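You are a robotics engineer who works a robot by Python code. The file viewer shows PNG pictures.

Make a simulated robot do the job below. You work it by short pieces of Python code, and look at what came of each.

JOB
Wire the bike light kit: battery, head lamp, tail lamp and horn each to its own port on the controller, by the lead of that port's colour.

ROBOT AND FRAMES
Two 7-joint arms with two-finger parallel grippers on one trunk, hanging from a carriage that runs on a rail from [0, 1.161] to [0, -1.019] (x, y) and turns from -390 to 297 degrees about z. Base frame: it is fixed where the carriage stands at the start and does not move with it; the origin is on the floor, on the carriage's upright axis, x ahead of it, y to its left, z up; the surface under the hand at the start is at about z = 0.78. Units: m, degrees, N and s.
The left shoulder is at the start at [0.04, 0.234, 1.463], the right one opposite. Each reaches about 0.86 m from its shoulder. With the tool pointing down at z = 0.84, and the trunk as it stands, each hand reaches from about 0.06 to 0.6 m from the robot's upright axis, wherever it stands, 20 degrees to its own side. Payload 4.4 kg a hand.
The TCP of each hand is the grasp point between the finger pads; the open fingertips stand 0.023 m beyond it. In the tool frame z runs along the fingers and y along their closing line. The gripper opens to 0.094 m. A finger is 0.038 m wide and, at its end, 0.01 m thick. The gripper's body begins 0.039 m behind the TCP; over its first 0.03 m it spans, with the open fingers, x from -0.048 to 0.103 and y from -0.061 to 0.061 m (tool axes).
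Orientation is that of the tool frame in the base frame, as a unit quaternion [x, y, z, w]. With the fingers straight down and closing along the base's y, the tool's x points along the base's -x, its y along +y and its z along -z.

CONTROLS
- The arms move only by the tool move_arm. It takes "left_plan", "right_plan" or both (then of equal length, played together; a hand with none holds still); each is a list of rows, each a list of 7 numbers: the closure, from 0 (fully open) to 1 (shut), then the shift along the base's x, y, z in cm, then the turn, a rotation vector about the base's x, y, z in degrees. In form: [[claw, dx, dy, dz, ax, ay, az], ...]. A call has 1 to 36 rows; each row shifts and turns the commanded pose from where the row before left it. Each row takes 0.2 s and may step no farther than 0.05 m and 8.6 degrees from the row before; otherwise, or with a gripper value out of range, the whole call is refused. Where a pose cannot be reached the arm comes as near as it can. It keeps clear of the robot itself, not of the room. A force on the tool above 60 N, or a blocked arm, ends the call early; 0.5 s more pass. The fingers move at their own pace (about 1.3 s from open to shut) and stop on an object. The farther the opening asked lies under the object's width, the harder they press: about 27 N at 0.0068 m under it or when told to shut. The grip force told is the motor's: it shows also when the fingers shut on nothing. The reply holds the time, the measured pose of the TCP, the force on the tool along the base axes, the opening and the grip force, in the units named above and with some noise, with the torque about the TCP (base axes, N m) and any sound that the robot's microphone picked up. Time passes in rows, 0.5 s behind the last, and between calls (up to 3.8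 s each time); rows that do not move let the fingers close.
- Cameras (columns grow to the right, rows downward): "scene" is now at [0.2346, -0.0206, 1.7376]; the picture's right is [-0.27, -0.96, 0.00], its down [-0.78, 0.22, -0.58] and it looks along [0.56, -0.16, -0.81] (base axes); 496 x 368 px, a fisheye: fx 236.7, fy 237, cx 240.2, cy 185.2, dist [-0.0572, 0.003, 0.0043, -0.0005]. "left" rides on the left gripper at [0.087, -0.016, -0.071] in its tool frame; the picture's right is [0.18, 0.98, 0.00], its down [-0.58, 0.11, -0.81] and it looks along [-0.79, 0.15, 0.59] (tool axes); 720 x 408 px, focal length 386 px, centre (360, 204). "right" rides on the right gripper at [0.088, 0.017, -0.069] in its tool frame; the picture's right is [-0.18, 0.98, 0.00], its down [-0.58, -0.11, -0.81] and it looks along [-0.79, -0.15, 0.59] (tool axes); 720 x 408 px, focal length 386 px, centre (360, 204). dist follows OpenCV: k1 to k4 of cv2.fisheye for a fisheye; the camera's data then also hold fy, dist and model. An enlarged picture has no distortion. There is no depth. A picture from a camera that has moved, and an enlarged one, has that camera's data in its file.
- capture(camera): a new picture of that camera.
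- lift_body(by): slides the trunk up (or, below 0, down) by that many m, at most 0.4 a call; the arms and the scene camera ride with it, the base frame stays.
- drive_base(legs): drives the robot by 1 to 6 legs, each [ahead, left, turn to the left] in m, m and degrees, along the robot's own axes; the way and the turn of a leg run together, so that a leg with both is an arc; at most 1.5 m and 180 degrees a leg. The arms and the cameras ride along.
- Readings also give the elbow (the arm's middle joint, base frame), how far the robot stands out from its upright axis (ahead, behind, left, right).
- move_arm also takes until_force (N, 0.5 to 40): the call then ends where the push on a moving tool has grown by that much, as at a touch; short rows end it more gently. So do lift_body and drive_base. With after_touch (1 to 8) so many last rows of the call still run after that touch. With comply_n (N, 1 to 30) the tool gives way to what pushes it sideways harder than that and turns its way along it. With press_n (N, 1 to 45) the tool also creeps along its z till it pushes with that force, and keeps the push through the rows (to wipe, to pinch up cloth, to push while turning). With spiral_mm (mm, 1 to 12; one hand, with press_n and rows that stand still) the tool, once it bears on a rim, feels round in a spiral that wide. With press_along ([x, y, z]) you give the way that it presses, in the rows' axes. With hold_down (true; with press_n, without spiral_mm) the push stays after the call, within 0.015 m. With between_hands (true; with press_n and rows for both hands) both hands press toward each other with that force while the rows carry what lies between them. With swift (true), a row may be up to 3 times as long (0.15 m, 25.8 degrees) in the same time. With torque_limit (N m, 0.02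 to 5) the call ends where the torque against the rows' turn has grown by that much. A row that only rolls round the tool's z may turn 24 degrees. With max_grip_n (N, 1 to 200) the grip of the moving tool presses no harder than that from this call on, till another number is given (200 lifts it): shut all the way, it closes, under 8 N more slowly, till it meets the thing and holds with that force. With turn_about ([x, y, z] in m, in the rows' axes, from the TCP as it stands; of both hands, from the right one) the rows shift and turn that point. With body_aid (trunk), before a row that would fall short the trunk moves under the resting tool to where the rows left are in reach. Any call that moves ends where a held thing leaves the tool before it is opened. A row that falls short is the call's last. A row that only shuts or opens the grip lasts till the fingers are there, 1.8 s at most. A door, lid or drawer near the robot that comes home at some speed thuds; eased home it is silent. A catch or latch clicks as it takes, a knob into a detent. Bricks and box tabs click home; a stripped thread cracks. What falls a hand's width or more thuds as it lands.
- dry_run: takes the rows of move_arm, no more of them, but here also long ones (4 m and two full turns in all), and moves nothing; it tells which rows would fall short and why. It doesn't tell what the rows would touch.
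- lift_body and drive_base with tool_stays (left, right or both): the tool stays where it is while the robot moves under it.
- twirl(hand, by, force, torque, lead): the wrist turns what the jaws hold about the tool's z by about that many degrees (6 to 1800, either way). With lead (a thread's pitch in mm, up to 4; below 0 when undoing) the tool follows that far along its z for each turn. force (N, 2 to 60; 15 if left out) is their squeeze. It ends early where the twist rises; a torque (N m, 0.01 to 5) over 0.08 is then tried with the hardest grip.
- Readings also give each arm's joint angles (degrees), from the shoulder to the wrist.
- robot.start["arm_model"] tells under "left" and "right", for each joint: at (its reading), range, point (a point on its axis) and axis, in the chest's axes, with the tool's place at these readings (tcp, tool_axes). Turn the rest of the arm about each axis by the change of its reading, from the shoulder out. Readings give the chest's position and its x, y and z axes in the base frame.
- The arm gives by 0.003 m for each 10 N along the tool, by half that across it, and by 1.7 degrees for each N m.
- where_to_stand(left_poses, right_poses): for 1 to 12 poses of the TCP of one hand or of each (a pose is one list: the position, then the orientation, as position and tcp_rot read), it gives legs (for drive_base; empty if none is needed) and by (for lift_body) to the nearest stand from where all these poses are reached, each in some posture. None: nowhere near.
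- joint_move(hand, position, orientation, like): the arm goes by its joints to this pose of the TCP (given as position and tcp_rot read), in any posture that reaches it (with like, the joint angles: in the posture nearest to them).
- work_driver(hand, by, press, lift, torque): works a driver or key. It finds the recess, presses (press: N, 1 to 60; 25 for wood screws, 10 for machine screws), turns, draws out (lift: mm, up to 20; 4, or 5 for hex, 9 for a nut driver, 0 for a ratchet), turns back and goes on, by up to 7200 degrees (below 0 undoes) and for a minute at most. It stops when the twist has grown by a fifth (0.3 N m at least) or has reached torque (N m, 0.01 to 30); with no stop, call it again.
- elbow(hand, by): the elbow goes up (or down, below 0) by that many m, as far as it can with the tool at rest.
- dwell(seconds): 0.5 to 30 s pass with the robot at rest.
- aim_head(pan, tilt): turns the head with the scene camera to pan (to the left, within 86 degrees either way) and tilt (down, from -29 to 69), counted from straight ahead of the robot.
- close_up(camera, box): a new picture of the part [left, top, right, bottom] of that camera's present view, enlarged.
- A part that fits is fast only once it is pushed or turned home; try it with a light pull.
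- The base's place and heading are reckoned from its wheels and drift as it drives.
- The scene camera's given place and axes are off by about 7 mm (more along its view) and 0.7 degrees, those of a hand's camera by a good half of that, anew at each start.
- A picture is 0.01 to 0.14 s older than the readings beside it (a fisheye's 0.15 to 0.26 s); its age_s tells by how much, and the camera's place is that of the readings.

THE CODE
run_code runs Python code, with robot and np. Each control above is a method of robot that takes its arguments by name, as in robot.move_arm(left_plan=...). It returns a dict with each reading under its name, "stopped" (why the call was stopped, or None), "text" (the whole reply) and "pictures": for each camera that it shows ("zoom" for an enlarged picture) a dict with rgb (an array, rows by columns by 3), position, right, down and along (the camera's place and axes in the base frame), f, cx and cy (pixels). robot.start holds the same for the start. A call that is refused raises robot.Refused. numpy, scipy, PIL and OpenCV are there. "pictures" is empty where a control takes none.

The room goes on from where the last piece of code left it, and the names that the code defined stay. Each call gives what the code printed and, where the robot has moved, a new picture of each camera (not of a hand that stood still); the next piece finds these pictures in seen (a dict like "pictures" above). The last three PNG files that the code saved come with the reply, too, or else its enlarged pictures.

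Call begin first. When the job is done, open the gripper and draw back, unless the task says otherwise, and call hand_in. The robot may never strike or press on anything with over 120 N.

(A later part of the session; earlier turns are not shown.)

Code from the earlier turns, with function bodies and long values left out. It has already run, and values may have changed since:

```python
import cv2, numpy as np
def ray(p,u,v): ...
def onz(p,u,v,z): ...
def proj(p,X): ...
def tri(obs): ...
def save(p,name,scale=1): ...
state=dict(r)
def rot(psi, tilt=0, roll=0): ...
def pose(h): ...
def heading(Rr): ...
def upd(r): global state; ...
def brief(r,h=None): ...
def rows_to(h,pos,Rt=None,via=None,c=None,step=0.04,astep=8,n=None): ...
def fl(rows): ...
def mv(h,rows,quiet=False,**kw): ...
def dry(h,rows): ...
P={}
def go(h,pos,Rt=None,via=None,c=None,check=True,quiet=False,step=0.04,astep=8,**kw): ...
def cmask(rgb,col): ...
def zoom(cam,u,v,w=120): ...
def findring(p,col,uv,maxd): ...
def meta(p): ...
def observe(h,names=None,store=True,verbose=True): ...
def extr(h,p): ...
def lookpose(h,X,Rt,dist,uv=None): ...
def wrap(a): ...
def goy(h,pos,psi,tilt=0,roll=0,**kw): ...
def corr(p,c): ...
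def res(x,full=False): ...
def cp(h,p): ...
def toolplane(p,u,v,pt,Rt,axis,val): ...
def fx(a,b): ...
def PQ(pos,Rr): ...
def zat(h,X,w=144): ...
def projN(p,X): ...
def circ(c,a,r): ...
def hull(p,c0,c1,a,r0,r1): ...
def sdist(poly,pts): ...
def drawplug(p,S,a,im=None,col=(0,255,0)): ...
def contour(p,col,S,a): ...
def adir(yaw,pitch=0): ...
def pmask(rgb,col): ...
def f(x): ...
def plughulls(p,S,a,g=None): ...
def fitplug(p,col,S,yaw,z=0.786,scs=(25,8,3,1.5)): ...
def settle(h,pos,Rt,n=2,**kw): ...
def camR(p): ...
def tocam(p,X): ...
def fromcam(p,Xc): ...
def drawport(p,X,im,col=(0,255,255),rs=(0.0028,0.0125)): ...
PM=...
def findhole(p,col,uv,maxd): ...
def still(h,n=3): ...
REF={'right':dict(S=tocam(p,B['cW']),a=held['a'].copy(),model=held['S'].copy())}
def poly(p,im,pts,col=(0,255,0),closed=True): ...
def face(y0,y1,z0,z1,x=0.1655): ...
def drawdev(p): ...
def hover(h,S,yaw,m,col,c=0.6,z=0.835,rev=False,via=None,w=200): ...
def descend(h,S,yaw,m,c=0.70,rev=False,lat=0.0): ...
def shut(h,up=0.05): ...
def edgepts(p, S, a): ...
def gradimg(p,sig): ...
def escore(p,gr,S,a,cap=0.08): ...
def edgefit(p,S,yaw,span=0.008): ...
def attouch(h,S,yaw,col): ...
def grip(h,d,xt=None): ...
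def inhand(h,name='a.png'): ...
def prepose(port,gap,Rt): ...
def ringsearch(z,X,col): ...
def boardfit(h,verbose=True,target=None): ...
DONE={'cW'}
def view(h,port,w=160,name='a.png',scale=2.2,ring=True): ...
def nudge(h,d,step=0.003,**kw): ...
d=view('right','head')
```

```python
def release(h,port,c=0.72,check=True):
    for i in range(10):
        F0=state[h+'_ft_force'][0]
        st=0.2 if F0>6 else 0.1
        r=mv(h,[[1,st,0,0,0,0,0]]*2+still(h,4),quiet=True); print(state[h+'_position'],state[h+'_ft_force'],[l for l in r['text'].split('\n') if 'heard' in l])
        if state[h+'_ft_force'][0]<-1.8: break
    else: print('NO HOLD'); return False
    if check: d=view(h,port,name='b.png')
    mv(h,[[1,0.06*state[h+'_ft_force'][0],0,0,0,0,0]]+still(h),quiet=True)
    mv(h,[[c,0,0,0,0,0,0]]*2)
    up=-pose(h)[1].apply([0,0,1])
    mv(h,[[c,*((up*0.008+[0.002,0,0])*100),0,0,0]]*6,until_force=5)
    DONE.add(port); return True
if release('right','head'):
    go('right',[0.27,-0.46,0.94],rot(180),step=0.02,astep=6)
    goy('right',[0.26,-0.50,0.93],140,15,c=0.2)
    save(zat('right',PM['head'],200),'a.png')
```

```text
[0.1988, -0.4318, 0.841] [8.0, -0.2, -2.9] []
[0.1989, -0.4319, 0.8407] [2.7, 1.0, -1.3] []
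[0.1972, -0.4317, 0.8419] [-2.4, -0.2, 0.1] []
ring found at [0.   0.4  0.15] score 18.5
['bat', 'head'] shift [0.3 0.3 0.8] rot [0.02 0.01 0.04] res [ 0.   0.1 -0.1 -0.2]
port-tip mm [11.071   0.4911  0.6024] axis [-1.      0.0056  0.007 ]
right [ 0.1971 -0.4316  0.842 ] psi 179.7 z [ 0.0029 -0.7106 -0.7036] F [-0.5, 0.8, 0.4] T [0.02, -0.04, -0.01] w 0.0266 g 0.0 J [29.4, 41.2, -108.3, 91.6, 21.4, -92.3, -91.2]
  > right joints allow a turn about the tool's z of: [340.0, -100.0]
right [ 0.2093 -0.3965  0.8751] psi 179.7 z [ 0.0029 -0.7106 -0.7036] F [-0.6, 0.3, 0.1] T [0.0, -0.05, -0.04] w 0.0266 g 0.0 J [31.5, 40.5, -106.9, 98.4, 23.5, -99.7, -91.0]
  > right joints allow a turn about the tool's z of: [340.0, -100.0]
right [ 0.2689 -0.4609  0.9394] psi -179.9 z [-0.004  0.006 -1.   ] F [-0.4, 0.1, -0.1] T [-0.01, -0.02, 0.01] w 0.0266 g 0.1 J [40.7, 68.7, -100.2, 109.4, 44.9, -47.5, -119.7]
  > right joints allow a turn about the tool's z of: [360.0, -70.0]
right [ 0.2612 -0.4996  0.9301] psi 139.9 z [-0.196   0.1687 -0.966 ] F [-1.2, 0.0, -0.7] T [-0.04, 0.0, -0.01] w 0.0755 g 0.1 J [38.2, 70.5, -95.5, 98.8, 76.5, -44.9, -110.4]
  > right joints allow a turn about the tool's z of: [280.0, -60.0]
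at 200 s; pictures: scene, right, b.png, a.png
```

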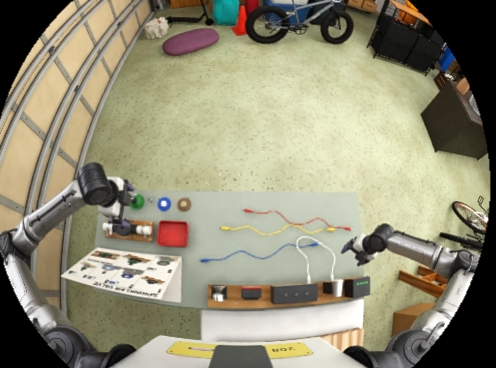

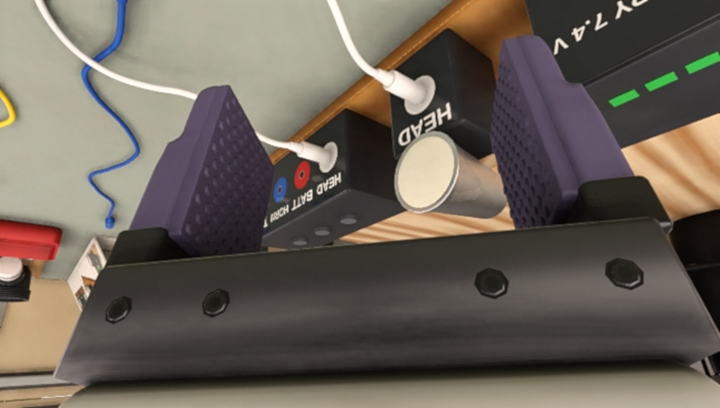

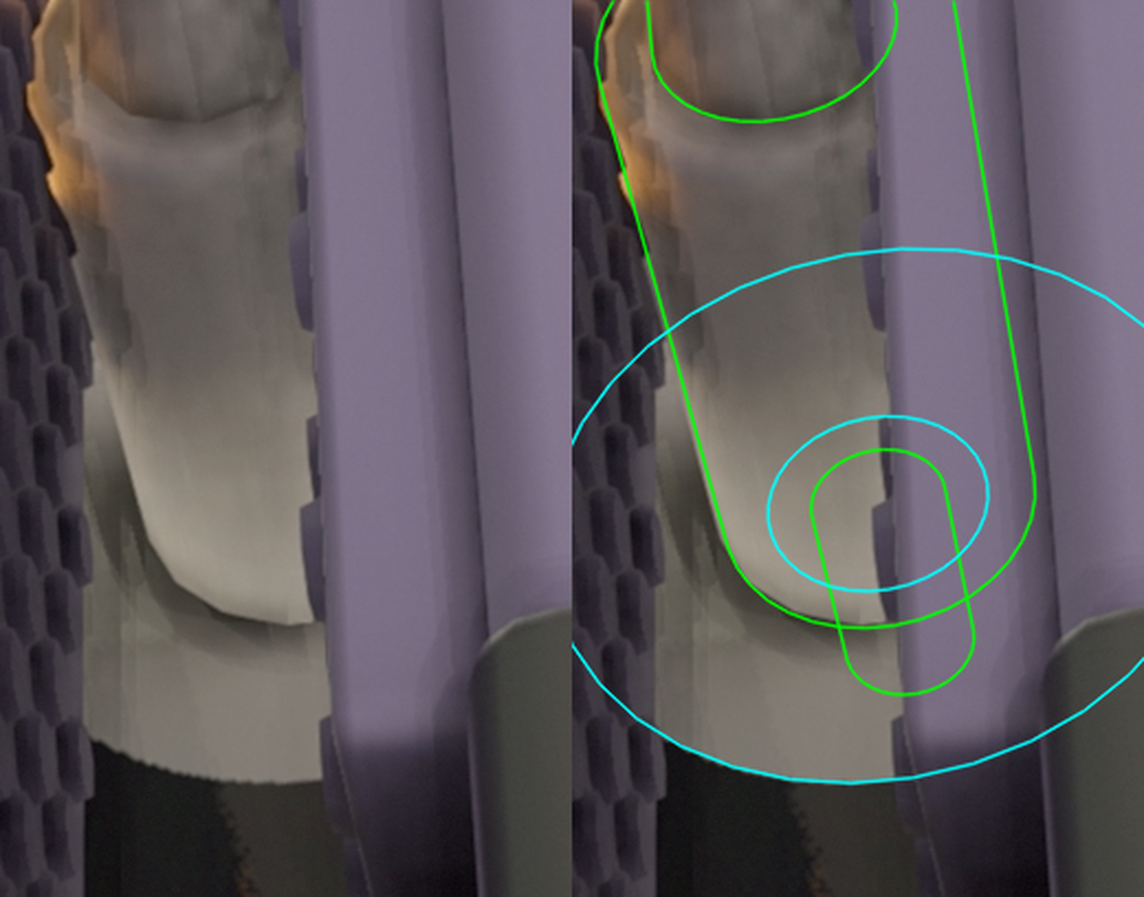

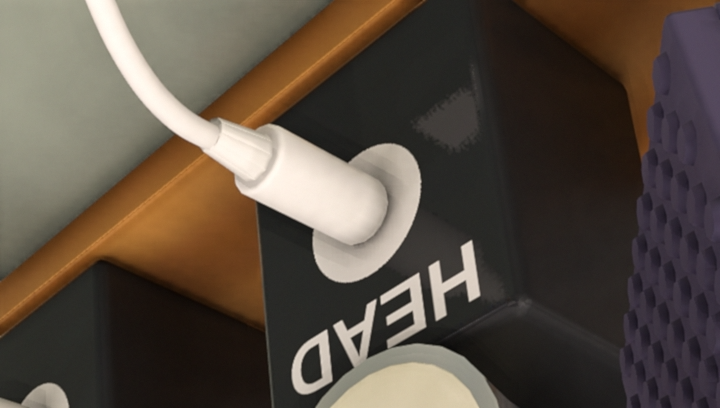

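```python
goy('right',[0.30,-0.60,1.0],130,0,c=0.0,quiet=True)
P['s']=robot.close_up(camera='scene',box=[190,195,380,315])['pictures']['zoom']; save(P['s'],'b.png',2)
```

```text
at 202 s; pictures: scene, right, b.png
```

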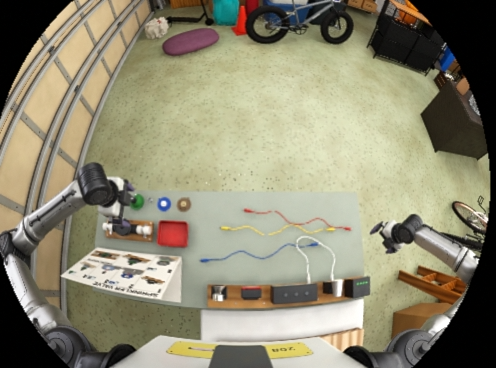

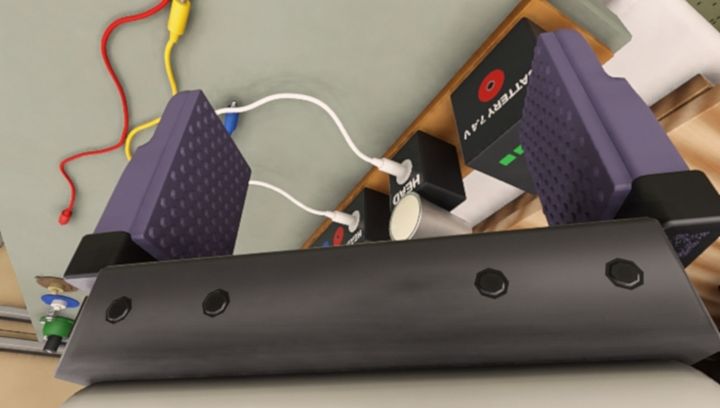

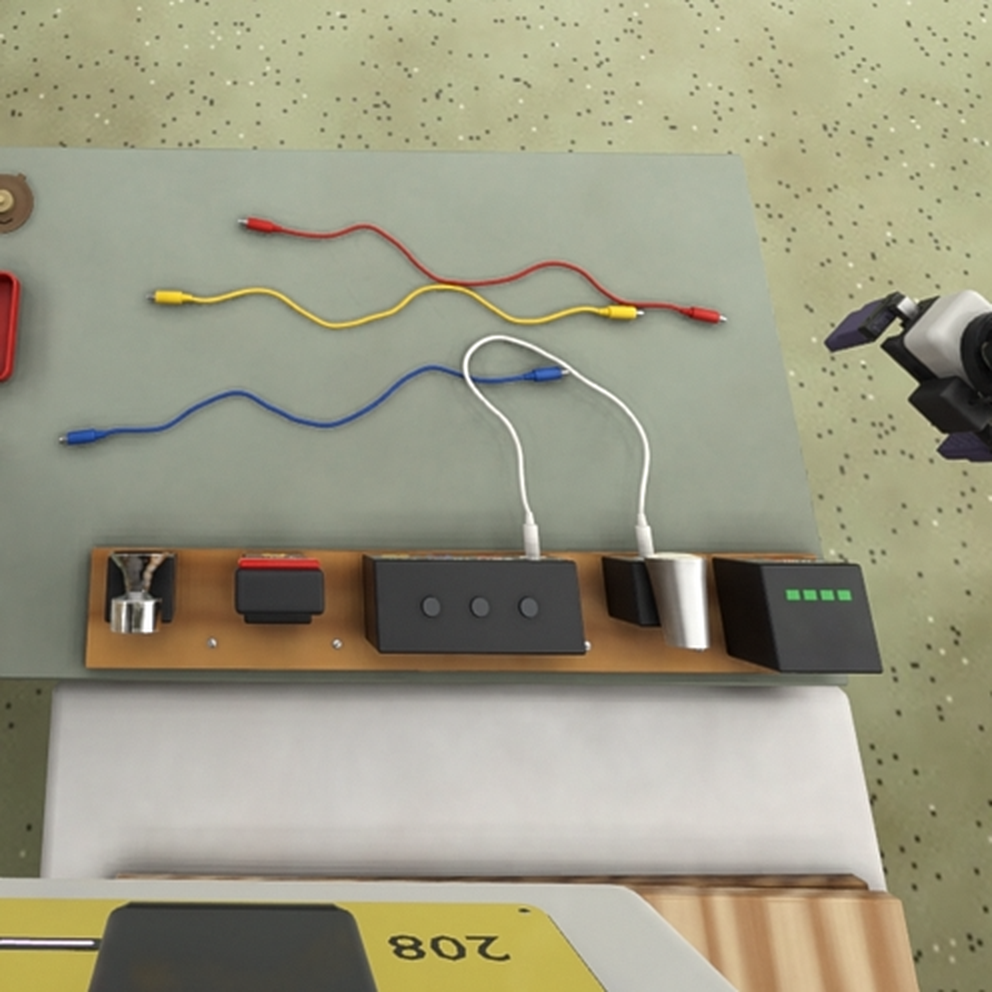

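```python
s=P['s']
for uv in [(470,378),(450,372),(430,369),(410,376),(390,392),(360,415),(325,425),(466,365)]: print(uv,onz(s,uv[0]/2,uv[1]/2,0.783))
goy('right',[0.32,-0.33,0.93],95,0,c=0.6)
goy('right',[0.318,-0.255,0.85],100,0,c=0.6)
pb=cp('right',robot.capture(camera='right')['pictures']['right'])
```

```text
(470, 378) [ 0.3185 -0.309   0.783 ]
(450, 372) [ 0.3243 -0.2901  0.783 ]
(430, 369) [ 0.3271 -0.2708  0.783 ]
(410, 376) [ 0.3206 -0.2508  0.783 ]
(390, 392) [ 0.3056 -0.2303  0.783 ]
(360, 415) [ 0.2843 -0.2002  0.783 ]
(325, 425) [ 0.2753 -0.1662  0.783 ]
(466, 365) [ 0.3309 -0.3063  0.783 ]
right [ 0.3217 -0.3287  0.9286] psi 94.6 z [ 0.0002 -0.0057 -1.    ] F [0.0, 0.7, 0.2] T [0.0, -0.02, 0.03] w 0.0374 g 0.0 J [36.6, 50.9, -89.4, 107.1, 42.2, -64.2, -26.9]
  > right joints allow a turn about the tool's z of: [280.0, -180.0]
right [ 0.3159 -0.2551  0.8512] psi 100.1 z [-0.0039 -0.0046 -1.    ] F [0.2, 0.2, 0.5] T [0.0, 0.02, -0.03] w 0.0374 g 0.0 J [32.7, 36.1, -91.7, 91.9, 37.3, -61.0, -28.9]
  > right joints allow a turn about the tool's z of: [270.0, -180.0]
at 205 s; pictures: scene, right
```

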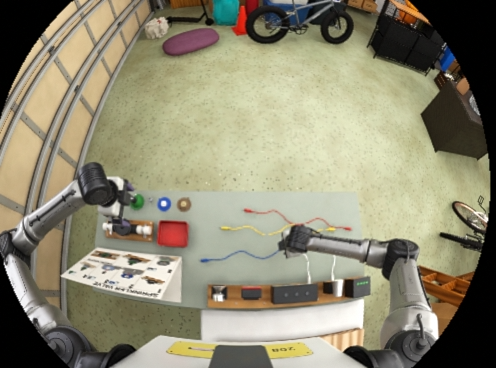

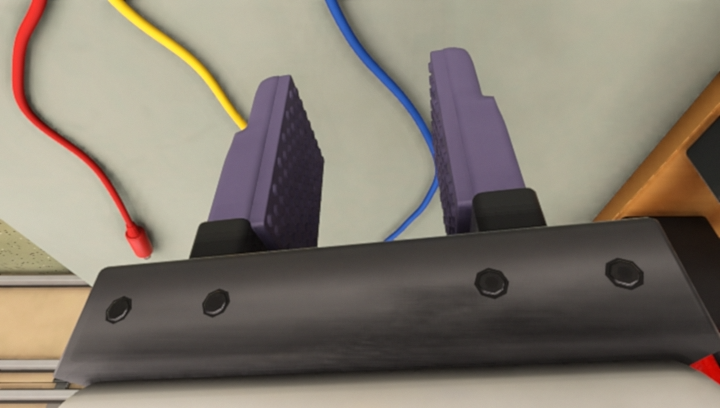

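```python
pts=np.array([onz(pb,*uv,0.783) for uv in [(332,3),(350,40),(385,80),(415,115),(432,150)]]); print(pts)
a,b=pts[1],pts[3]; c_=(a+b)/2; yw=np.degrees(np.arctan2(b[1]-a[1],b[0]-a[0])); print(c_,yw)
descend('right',c_,yw,-0.019,c=0.68)
if state['right_position'][2]<0.8045:
    shut('right',0.03)
```

```text
[[ 0.3283 -0.2679  0.783 ]
 [ 0.3223 -0.2536  0.783 ]
 [ 0.3079 -0.2351  0.783 ]
 [ 0.2931 -0.2157  0.783 ]
 [ 0.282  -0.1924  0.783 ]]
[ 0.3077 -0.2346  0.783 ] 127.62398821723228
right [ 0.3082 -0.2342  0.8034] psi 127.4 z [ 0.0009  0.0018 -1.    ] F [-0.9, 1.4, 0.7] T [0.03, -0.01, 0.0] w 0.0298 g 0.3 J [34.2, 29.5, -99.8, 81.7, 37.2, -53.3, -52.1]
STOPPED stopped in row 8 (right hand): the force on the tool changed by as much as was asked; the commanded pose now lies on the row's line, as far along as the tool got
  > right joints allow a turn about the tool's z of: [300.0, -150.0]
  > stopped in row 8 (right hand): the force on the tool changed by as much as was asked; the commanded pose now lies on the row's line, as far along as the tool got
right [ 0.3082 -0.2342  0.8034] psi 127.4 z [-0.      0.0045 -1.    ] F [-0.1, -0.5, -0.4] T [0.0, -0.03, -0.02] w 0.0032 g 27.6 J [34.2, 29.5, -99.7, 81.7, 37.2, -53.3, -52.1]
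  > right joints allow a turn about the tool's z of: [300.0, -150.0]
at 210 s; pictures: scene, right
```

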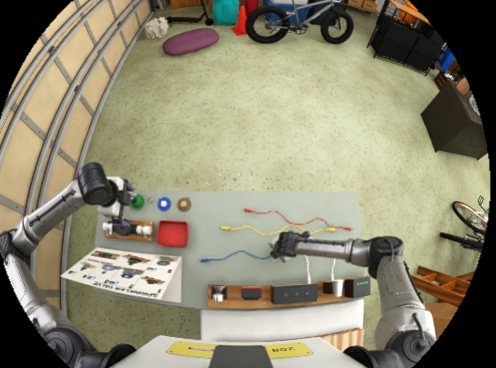

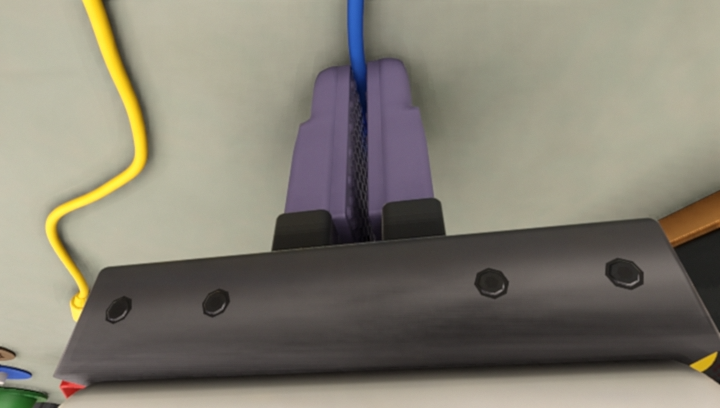

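```python
def scene(name='b.png',box=[160,195,380,315],sc=2):
    s=robot.close_up(camera='scene',box=box)['pictures']['zoom']; P['s']=s
    save(s['rgb'][90:400],name,sc+0.4); return s
mv('right',[[1,0,0.2,0.5,0,0,0]]*2+[[1,-0.05,0.8,0,0,0,0]]*8,until_force=4)
scene()
```

```text
right [ 0.3026 -0.166   0.8134] psi 127.4 z [-0.      0.0045 -1.    ] F [-0.3, 0.1, 0.6] T [0.0, -0.02, 0.01] w 0.0032 g 26.6 J [33.8, 22.4, -98.8, 81.1, 35.8, -59.0, -48.4]
  > right joints allow a turn about the tool's z of: [280.0, -160.0]
at 213 s; pictures: scene, right, b.png
```

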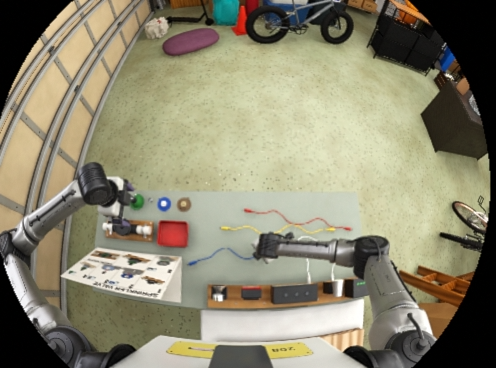

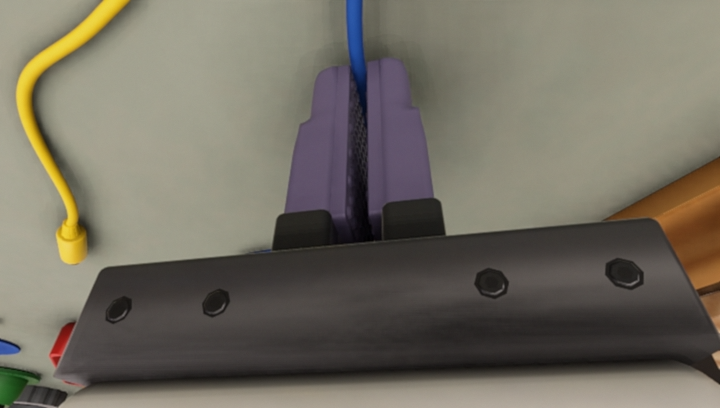

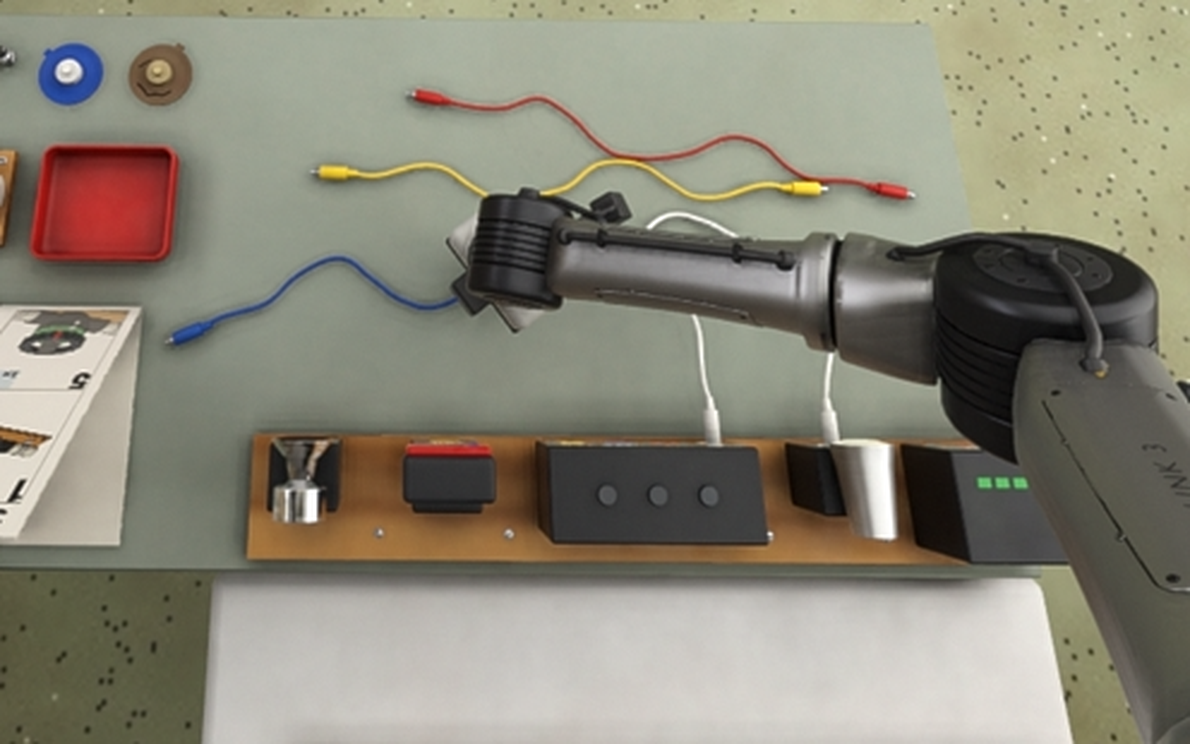

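```python
goy('left',[0.40,0.08,1.0],-105,5,c=0.0)
z=robot.close_up(camera='left',box=[220,80,480,260])['pictures']['zoom']; save(z['rgb'][::-1,::-1],'a.png',1.6); P['lz']=cp('left',z)
```

```text
left [0.4    0.082  0.9989] psi -104.9 z [-0.0234 -0.081  -0.9964] F [-0.2, 0.3, 0.7] T [-0.01, -0.02, -0.03] w 0.0942 g 0.2 J [39.3, 39.2, -75.3, 104.8, 51.5, -77.8, -41.7]
  > left joints allow a turn about the tool's z of: [160.0, -270.0]
at 215 s; pictures: scene, left, a.png
```

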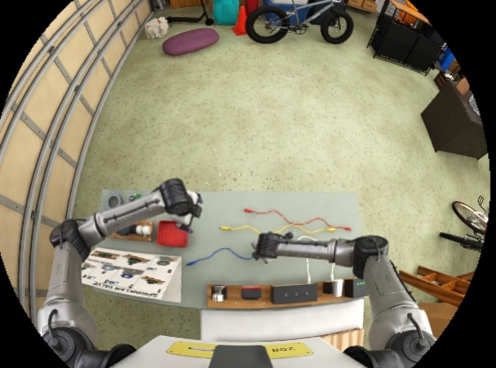

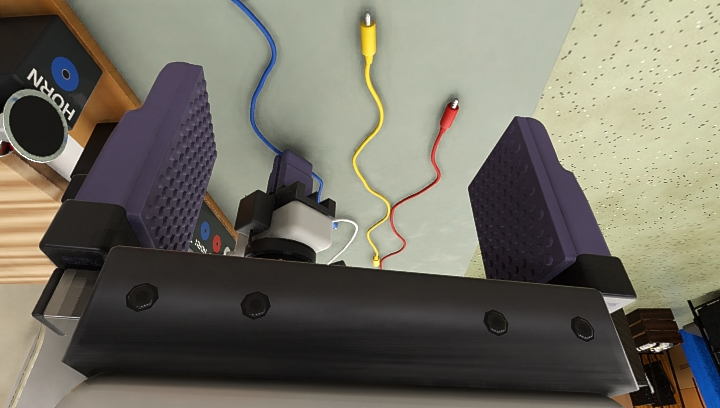

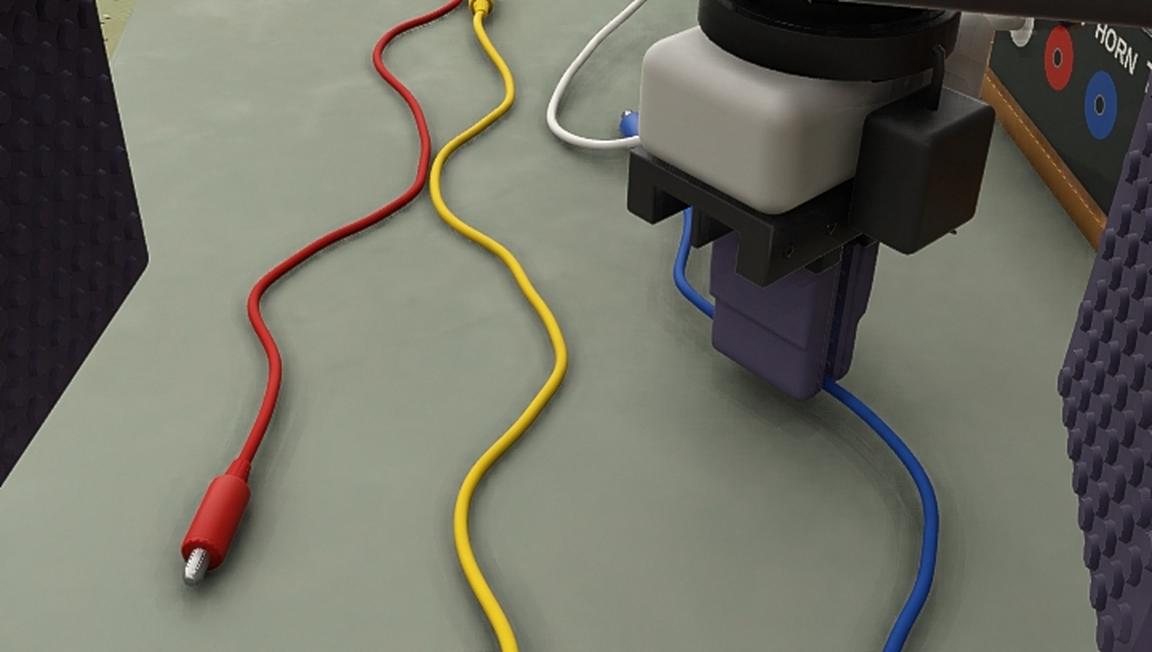

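```python
mv('right',[[1,0,0.15,1.2,0,0,0]]*10,until_force=4)
z=robot.close_up(camera='left',box=[220,80,480,260])['pictures']['zoom']; save(z['rgb'][::-1,::-1],'a.png',1.6)
scene()
```

```text
right [ 0.3039 -0.1503  0.9337] psi 127.2 z [ 0.0018  0.0036 -1.    ] F [-0.2, -0.7, 0.8] T [0.0, -0.01, -0.06] w 0.0032 g 26.9 J [41.0, 28.0, -96.9, 104.6, 38.9, -75.4, -41.2]
  > right joints allow a turn about the tool's z of: [280.0, -170.0]
at 221 s; pictures: scene, right, a.png, b.png
```

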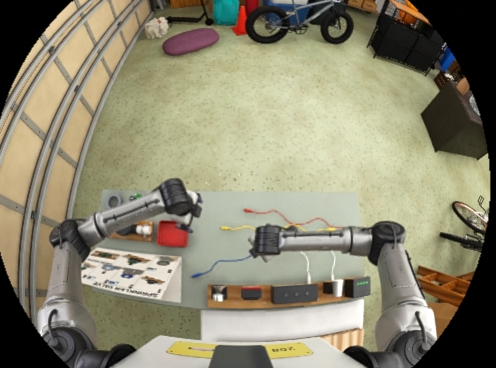

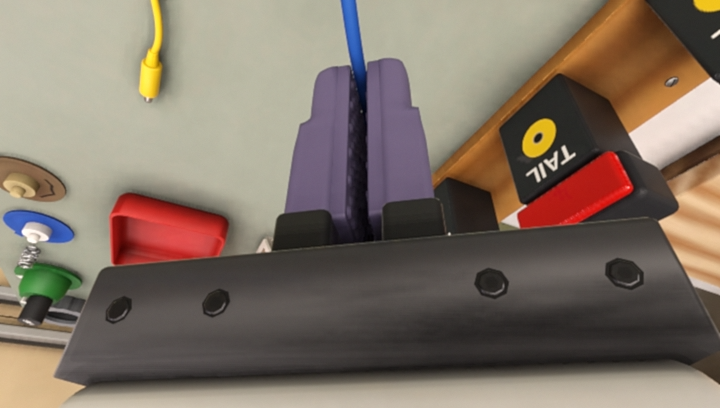

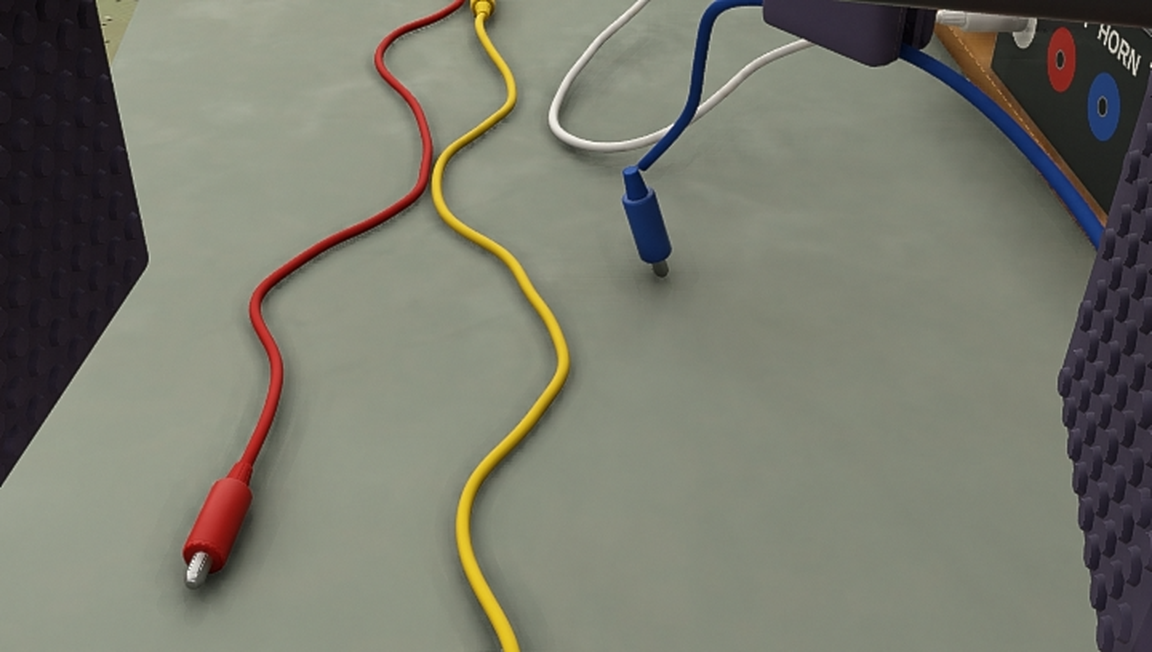

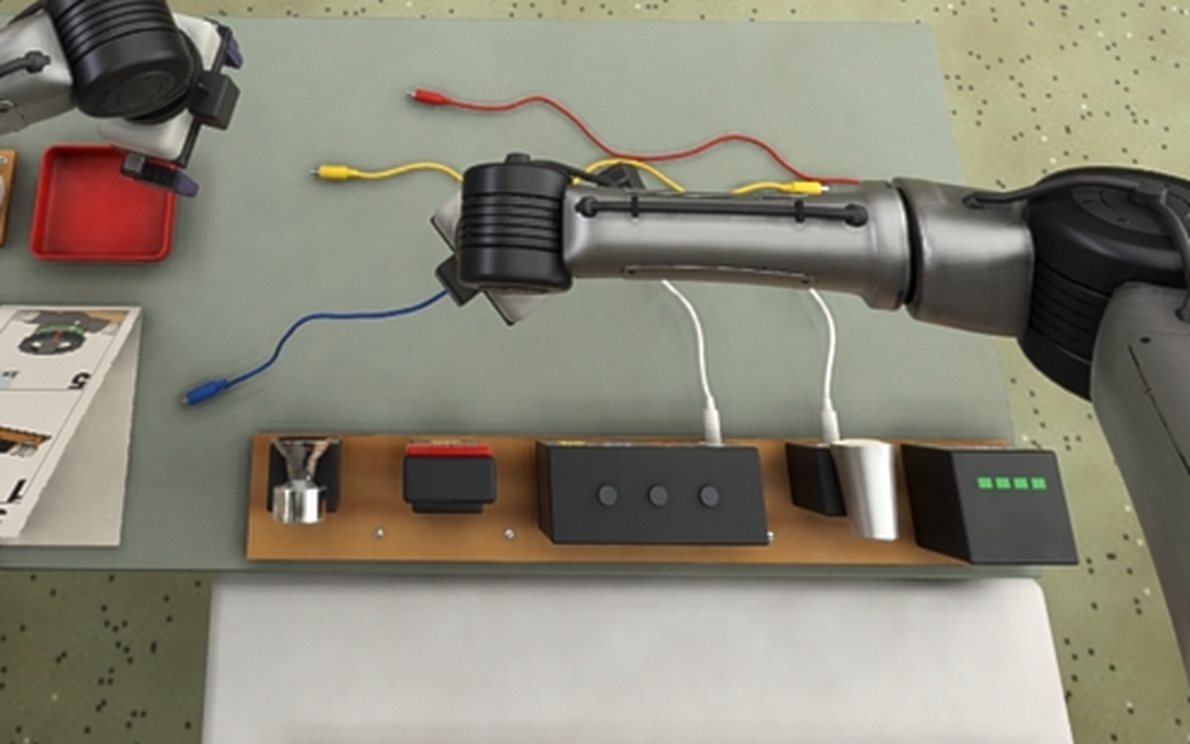

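```python
goy('right',[0.27,-0.195,0.945],112,step=0.01,astep=4,quiet=True)
goy('right',[0.275,-0.19,0.92],110,step=0.008,astep=4,quiet=True)
goy('right',[0.30,-0.16,0.865],105,step=0.008,astep=4,quiet=True)
goy('right',[0.32,-0.145,0.812],103,step=0.008,astep=4)
z=robot.close_up(camera='left',box=[150,60,410,240])['pictures']['zoom']; save(z['rgb'][::-1,::-1],'a.png',1.6)
scene()
```

```text
right [ 0.3203 -0.1438  0.8124] psi 103.3 z [ 0.0028  0.0003 -1.    ] F [-0.2, -0.3, -0.2] T [-0.04, -0.04, -0.01] w 0.0032 g 27.4 J [30.7, 19.1, -91.5, 77.0, 34.5, -61.9, -29.7]
  > right joints allow a turn about the tool's z of: [250.0, -180.0]
at 229 s; pictures: scene, right, a.png, b.png
```

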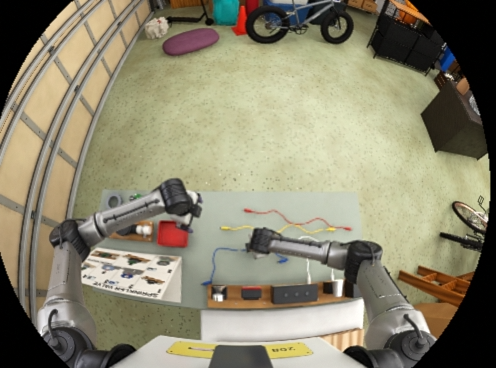

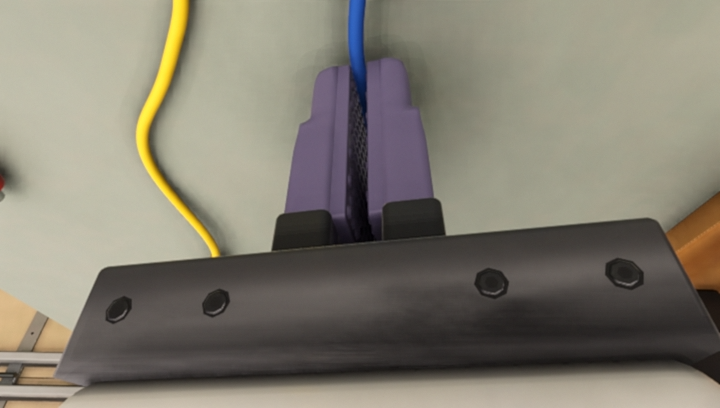

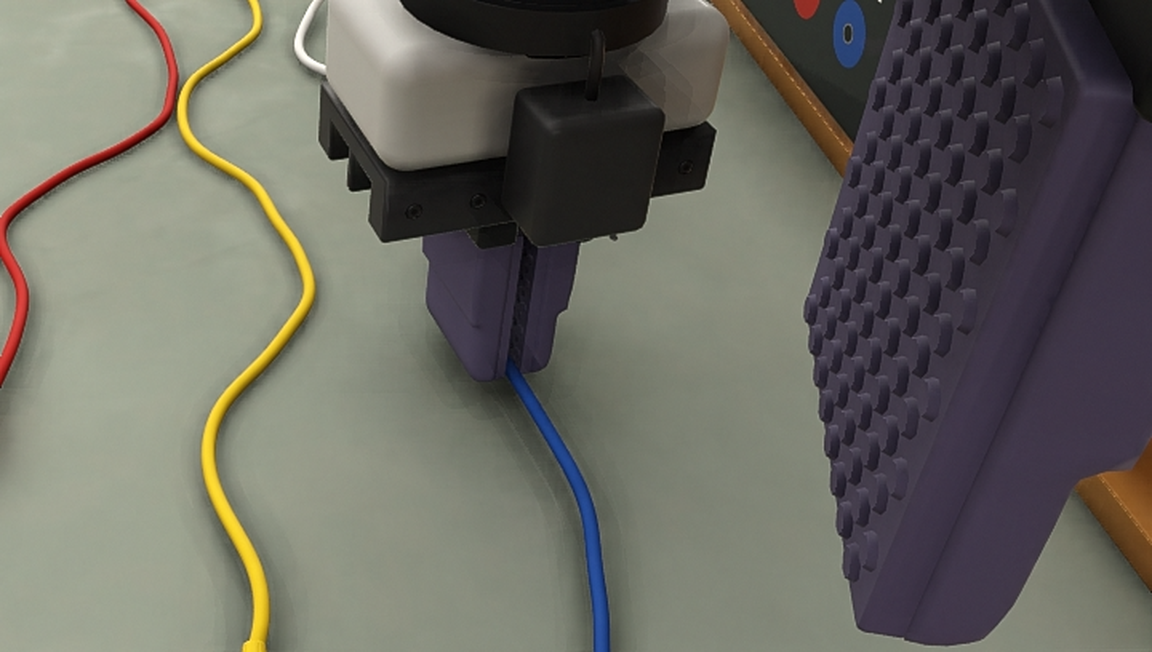

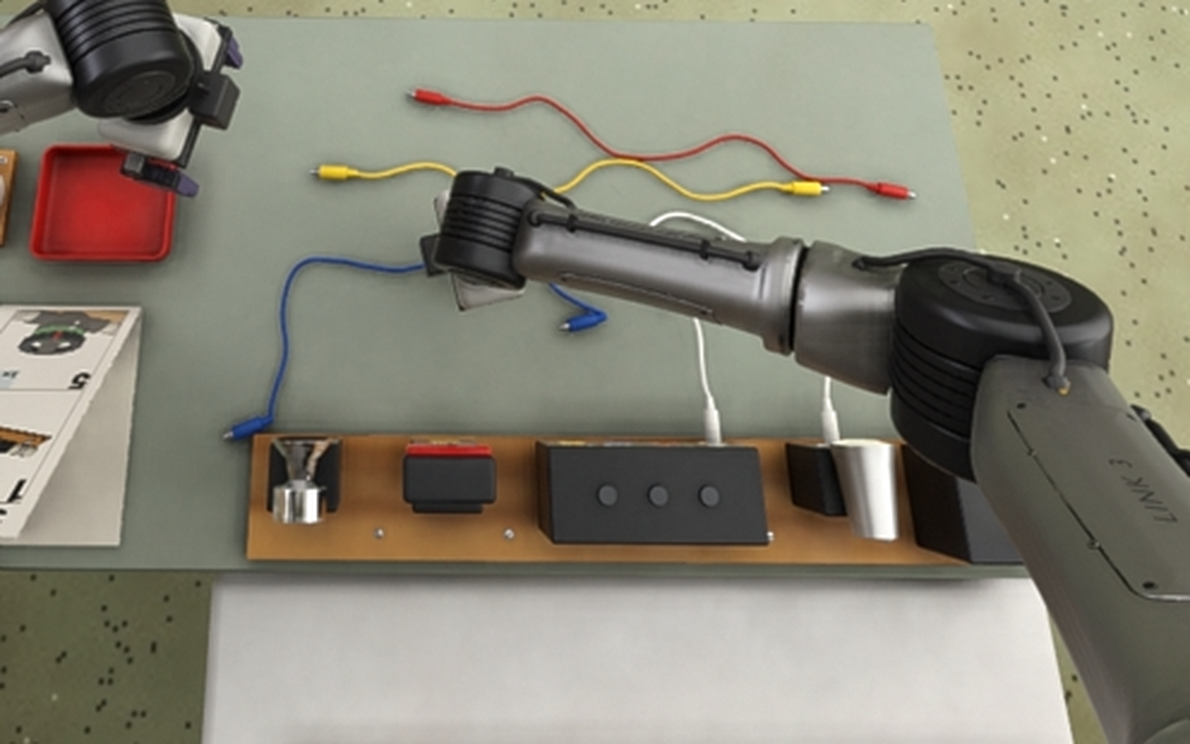

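```python
goy('right',[0.335,-0.09,0.810],103,step=0.008,astep=4)
scene()
```

```text
right [ 0.3344 -0.0912  0.8109] psi 102.8 z [ 0.0044 -0.0009 -1.    ] F [0.1, -0.5, -0.8] T [0.0, 0.01, -0.02] w 0.0032 g 26.9 J [31.2, 10.8, -90.5, 68.8, 35.3, -62.7, -30.3]
  > right joints allow a turn about the tool's z of: [230.0, -170.0]
at 231 s; pictures: scene, right, b.png
```

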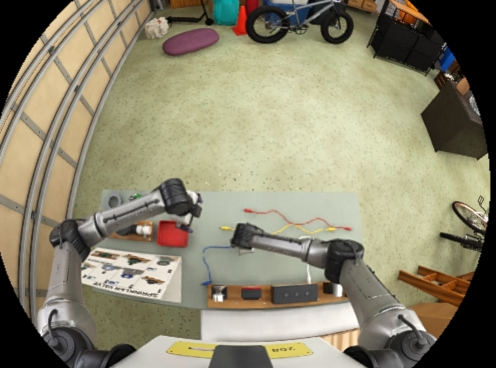

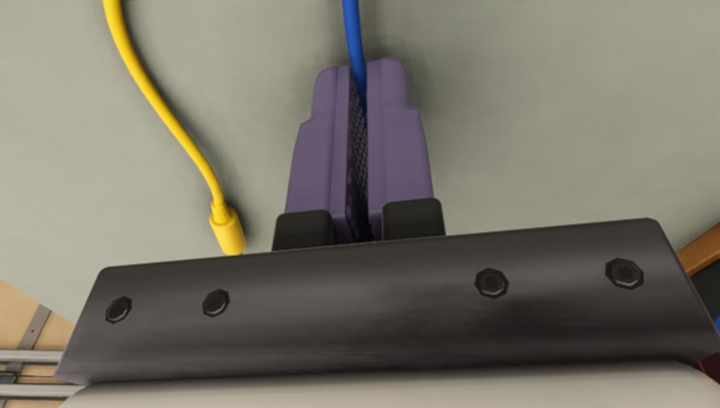

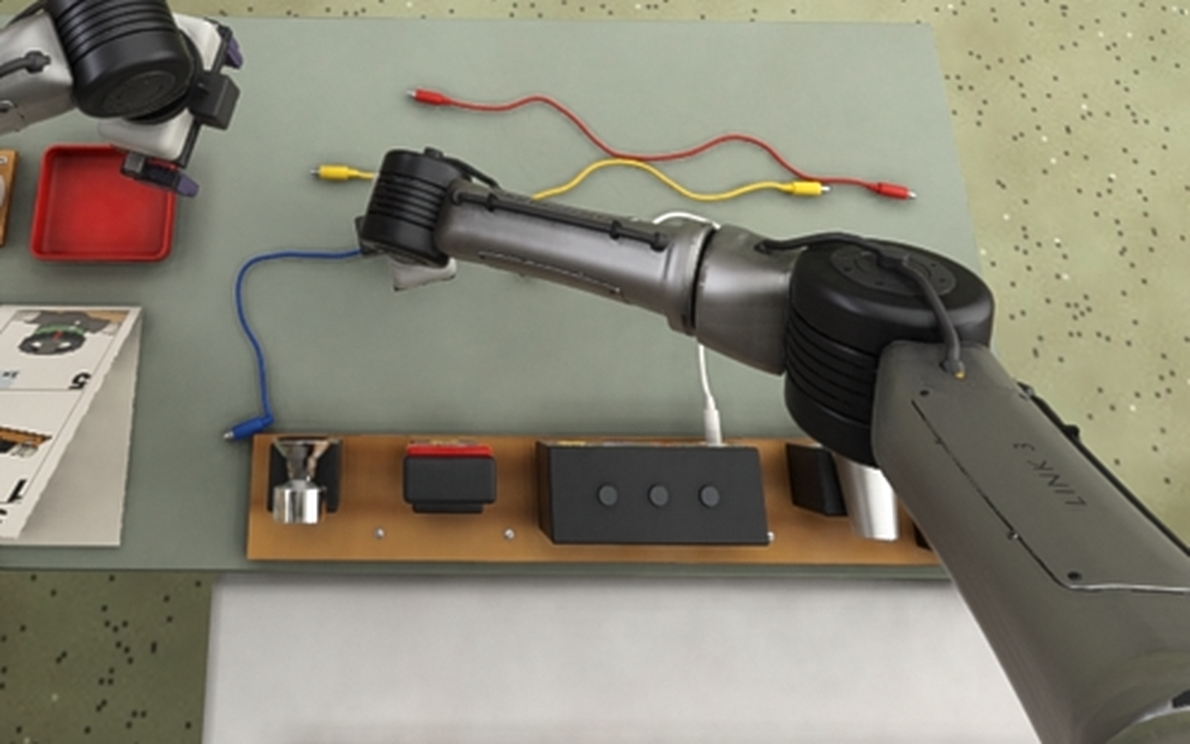

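```python
mv('right',[[1,0,0,-0.5,0,0,0],[0.75,0,0,0,0,0,0],[0.75,0,0,0,0,0,0]],quiet=True)
mv('right',[[0.75,0,0,1.5,0,0,0]]*4,quiet=True)
goy('right',[0.32,-0.22,0.92],170,0,c=0.3)
pa=cp('right',robot.capture(camera='right')['pictures']['right']); save(pa,'a.png')
goy('right',[0.32,-0.52,0.98],150,0,c=0.3,quiet=True)
scene()
```

```text
right [ 0.3197 -0.2183  0.92  ] psi 170.1 z [ 0.0056 -0.0045 -1.    ] F [0.1, -0.2, 0.6] T [-0.01, 0.0, 0.03] w 0.0655 g 0.0 J [50.7, 34.3, -109.5, 103.9, 42.9, -63.4, -82.8]
  > right joints allow a turn about the tool's z of: [340.0, -110.0]
at 238 s; pictures: scene, right, a.png, b.png
```

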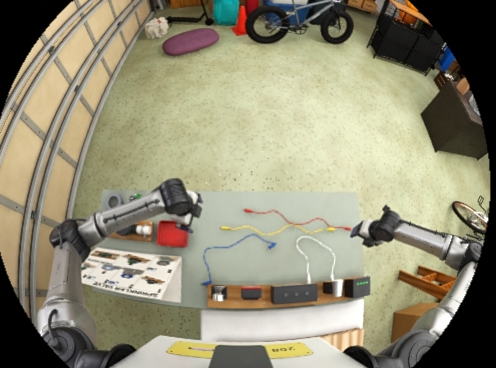

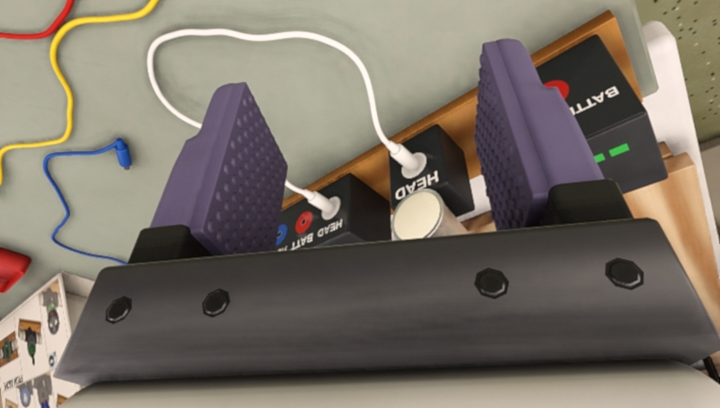

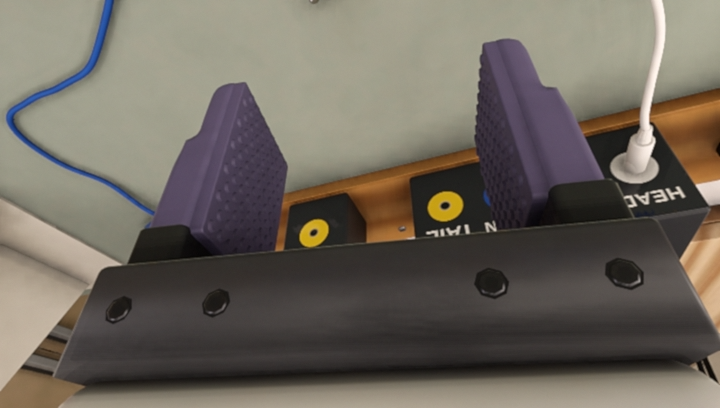

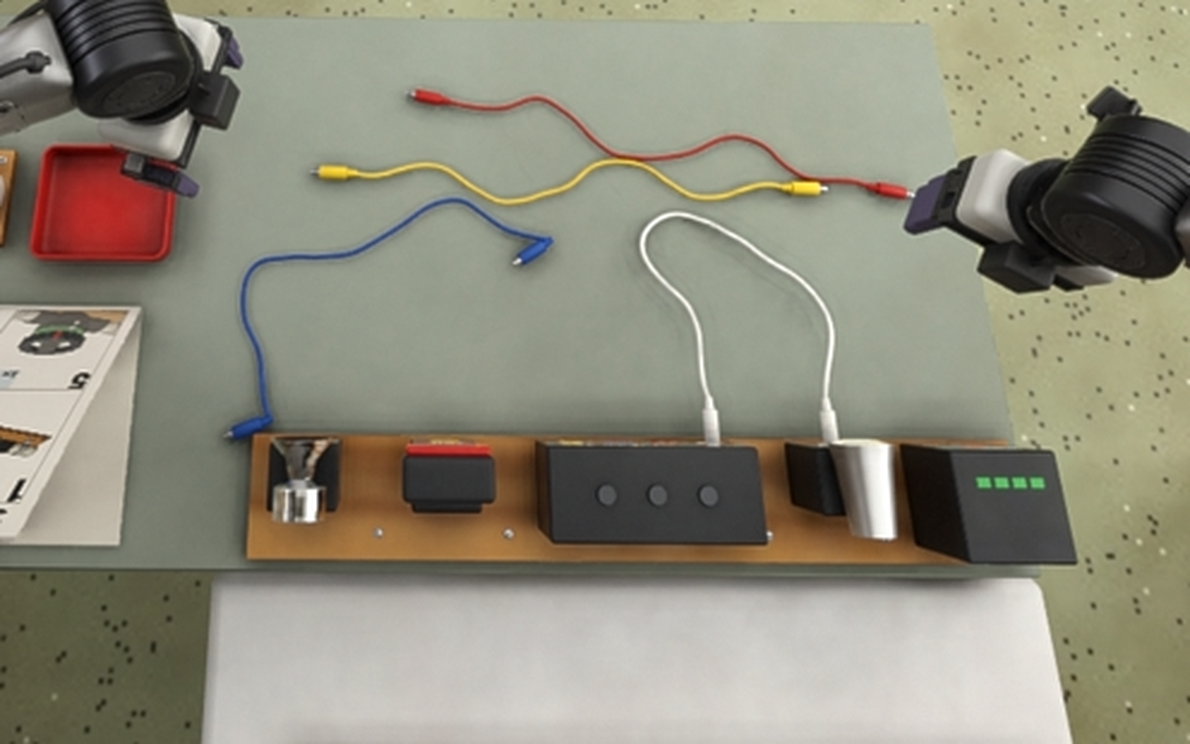

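```python
def sc(u,v,z=0.786): return onz(P['s'],u/2.4,v/2.4+90,z)
a,b=sc(521,260),sc(541,247); S=a; yaw=np.degrees(np.arctan2(*(a-b)[[1,0]])); print(S,yaw)
goy('right',[0.33,-0.24,0.93],130,0,c=0.6,quiet=True)
S,yaw=hover('right',S,yaw,0.0,'blue',c=0.6,z=0.845,w=240)
pp=cp('right',robot.capture(camera='right')['pictures']['right'])
```

```text
[ 0.3156 -0.1911  0.786 ] 121.3362422469899
right [ 0.3247 -0.2072  0.8455] psi 121.2 z [ 0.0045 -0.0002 -1.    ] F [-0.4, 0.3, -0.1] T [0.01, 0.0, 0.02] w 0.0376 g 0.1 J [39.2, 28.9, -101.0, 88.0, 39.4, -59.1, -42.8]
  > right joints allow a turn about the tool's z of: [280.0, -160.0]
plug [ 0.3156 -0.1937  0.786 ] 122.5259535008577
at 241 s; pictures: scene, right, a.png
```

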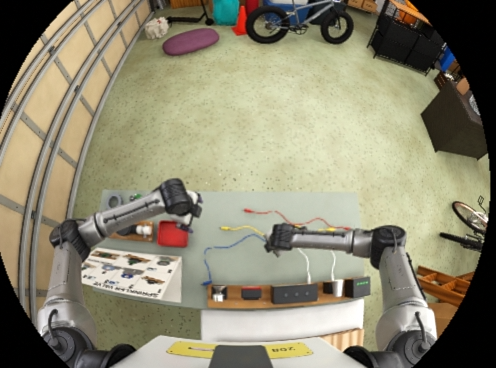

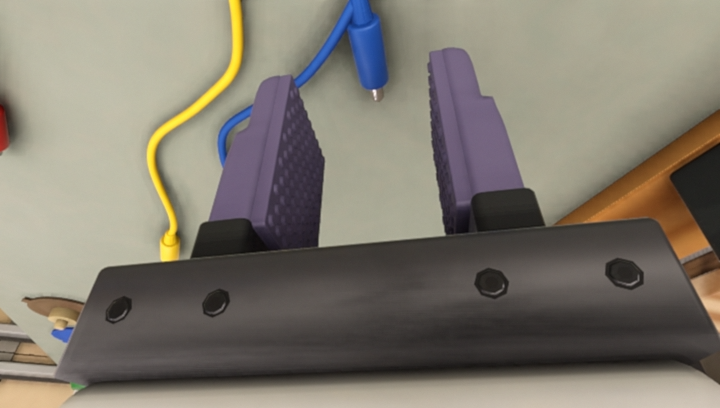

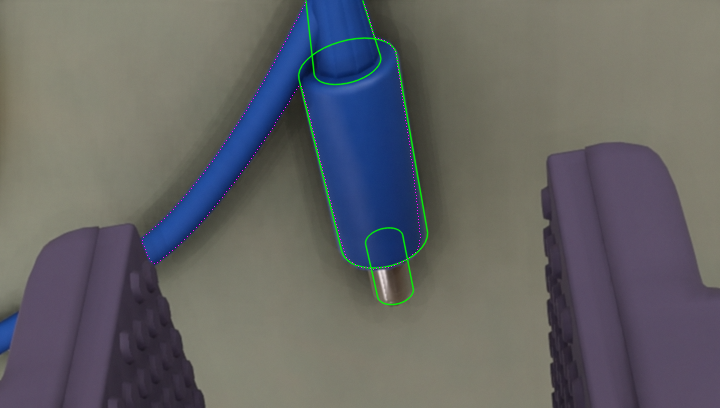

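```python
def cablemap(pp,S,yaw,uvs,z=0.783):
    ax=adir(yaw); ly=np.array([-ax[1],ax[0],0])
    for uv in uvs:
        X=onz(pp,*uv,z)-S; print(uv,'along %.1f lat(left+) %.1f'%(X@ax*1000,X@ly*1000))
cablemap(pp,S,yaw,[(350,12),(338,35),(322,58),(300,80),(250,113),(228,127),(222,150)])
```

```text
(350, 12) along -27.9 lat(left+) -4.1
(338, 35) along -20.3 lat(left+) -10.5
(322, 58) along -12.3 lat(left+) -19.2
(300, 80) along -4.3 lat(left+) -31.2
(250, 113) along 7.9 lat(left+) -59.5
(228, 127) along 13.6 lat(left+) -73.4
(222, 150) along 27.2 lat(left+) -83.7
at 241 s; pictures: none, as the robot has not moved
```

```python
def rel(h,S,yaw,col,z=0.786,name='a.png',w=220):
    zz=zat(h,S-adir(yaw)*0.013,w=w)
    Sr=fromcam(zz,REF[h]['S'])
    S2,y2,im=fitplug(zz,col,S,yaw,z=z)
    if np.linalg.norm((S2-S)[:2])>0.009 or abs(y2-yaw)>15: S2,y2=np.array([S[0],S[1],z]),yaw
    S2,y2,im=edgefit(zz,S2,y2); save(im,name)
    Rt=pose(h)[1]; d=Rt.inv().apply(S2-Sr)
    print('shoulder in tool x %.1f, lateral %.1f, below %.1f, yaw off %.1f'%((d[0]-0.0266)*1000,d[1]*1000,d[2]*1000,wrap(y2-heading(Rt))))
    return S2,y2,d
def descend2(h,S,yaw,m,col,c=0.70,lat=0.0,z1=0.819):
    ax=adir(yaw); ly=np.array([-ax[1],ax[0],0])
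    T=S-ax*(m+0.019)+ly*lat
    goy(h,[T[0],T[1],z1],yaw,0,c=c,step=0.012,quiet=True)
    mv(h,still(h,2),quiet=True)
    S,yaw,d=rel(h,S,yaw,col,name='b.png')
    sh=pose(h)[1].apply([d[0]-0.0266+(m+0.019),d[1]+lat,0])*100
    dy=wrap(yaw-heading(pose(h)[1]))
    mv(h,[[c,sh[0]/2,sh[1]/2,0,0,0,dy/2]]*2+[[c,0,0,-(z1-0.809)*100/2,0,0,0]]*2,quiet=True,until_force=3)
    r=mv(h,[[c,0,0,-0.1,0,0,0]]*11,until_force=2.5)
    return S,yaw
S,yaw=descend2('right',S,yaw,-0.028,'blue',c=0.76,lat=0.0025)
```

```text
shoulder in tool x 2.0, lateral -4.6, below 16.7, yaw off -0.8
right [ 0.3071 -0.1794  0.803 ] psi 121.8 z [-0.0062  0.0012 -1.    ] F [0.3, -0.6, 0.7] T [-0.01, -0.02, 0.01] w 0.0224 g 0.1 J [35.2, 22.8, -101.4, 78.8, 37.8, -55.8, -43.2]
STOPPED stopped in row 8 (right hand): the force on the tool changed by as much as was asked; the commanded pose now lies on the row's line, as far along as the tool got
  > right joints allow a turn about the tool's z of: [280.0, -160.0]
  > stopped in row 8 (right hand): the force on the tool changed by as much as was asked; the commanded pose now lies on the row's line, as far along as the tool got
at 246 s; pictures: scene, right, b.png
```

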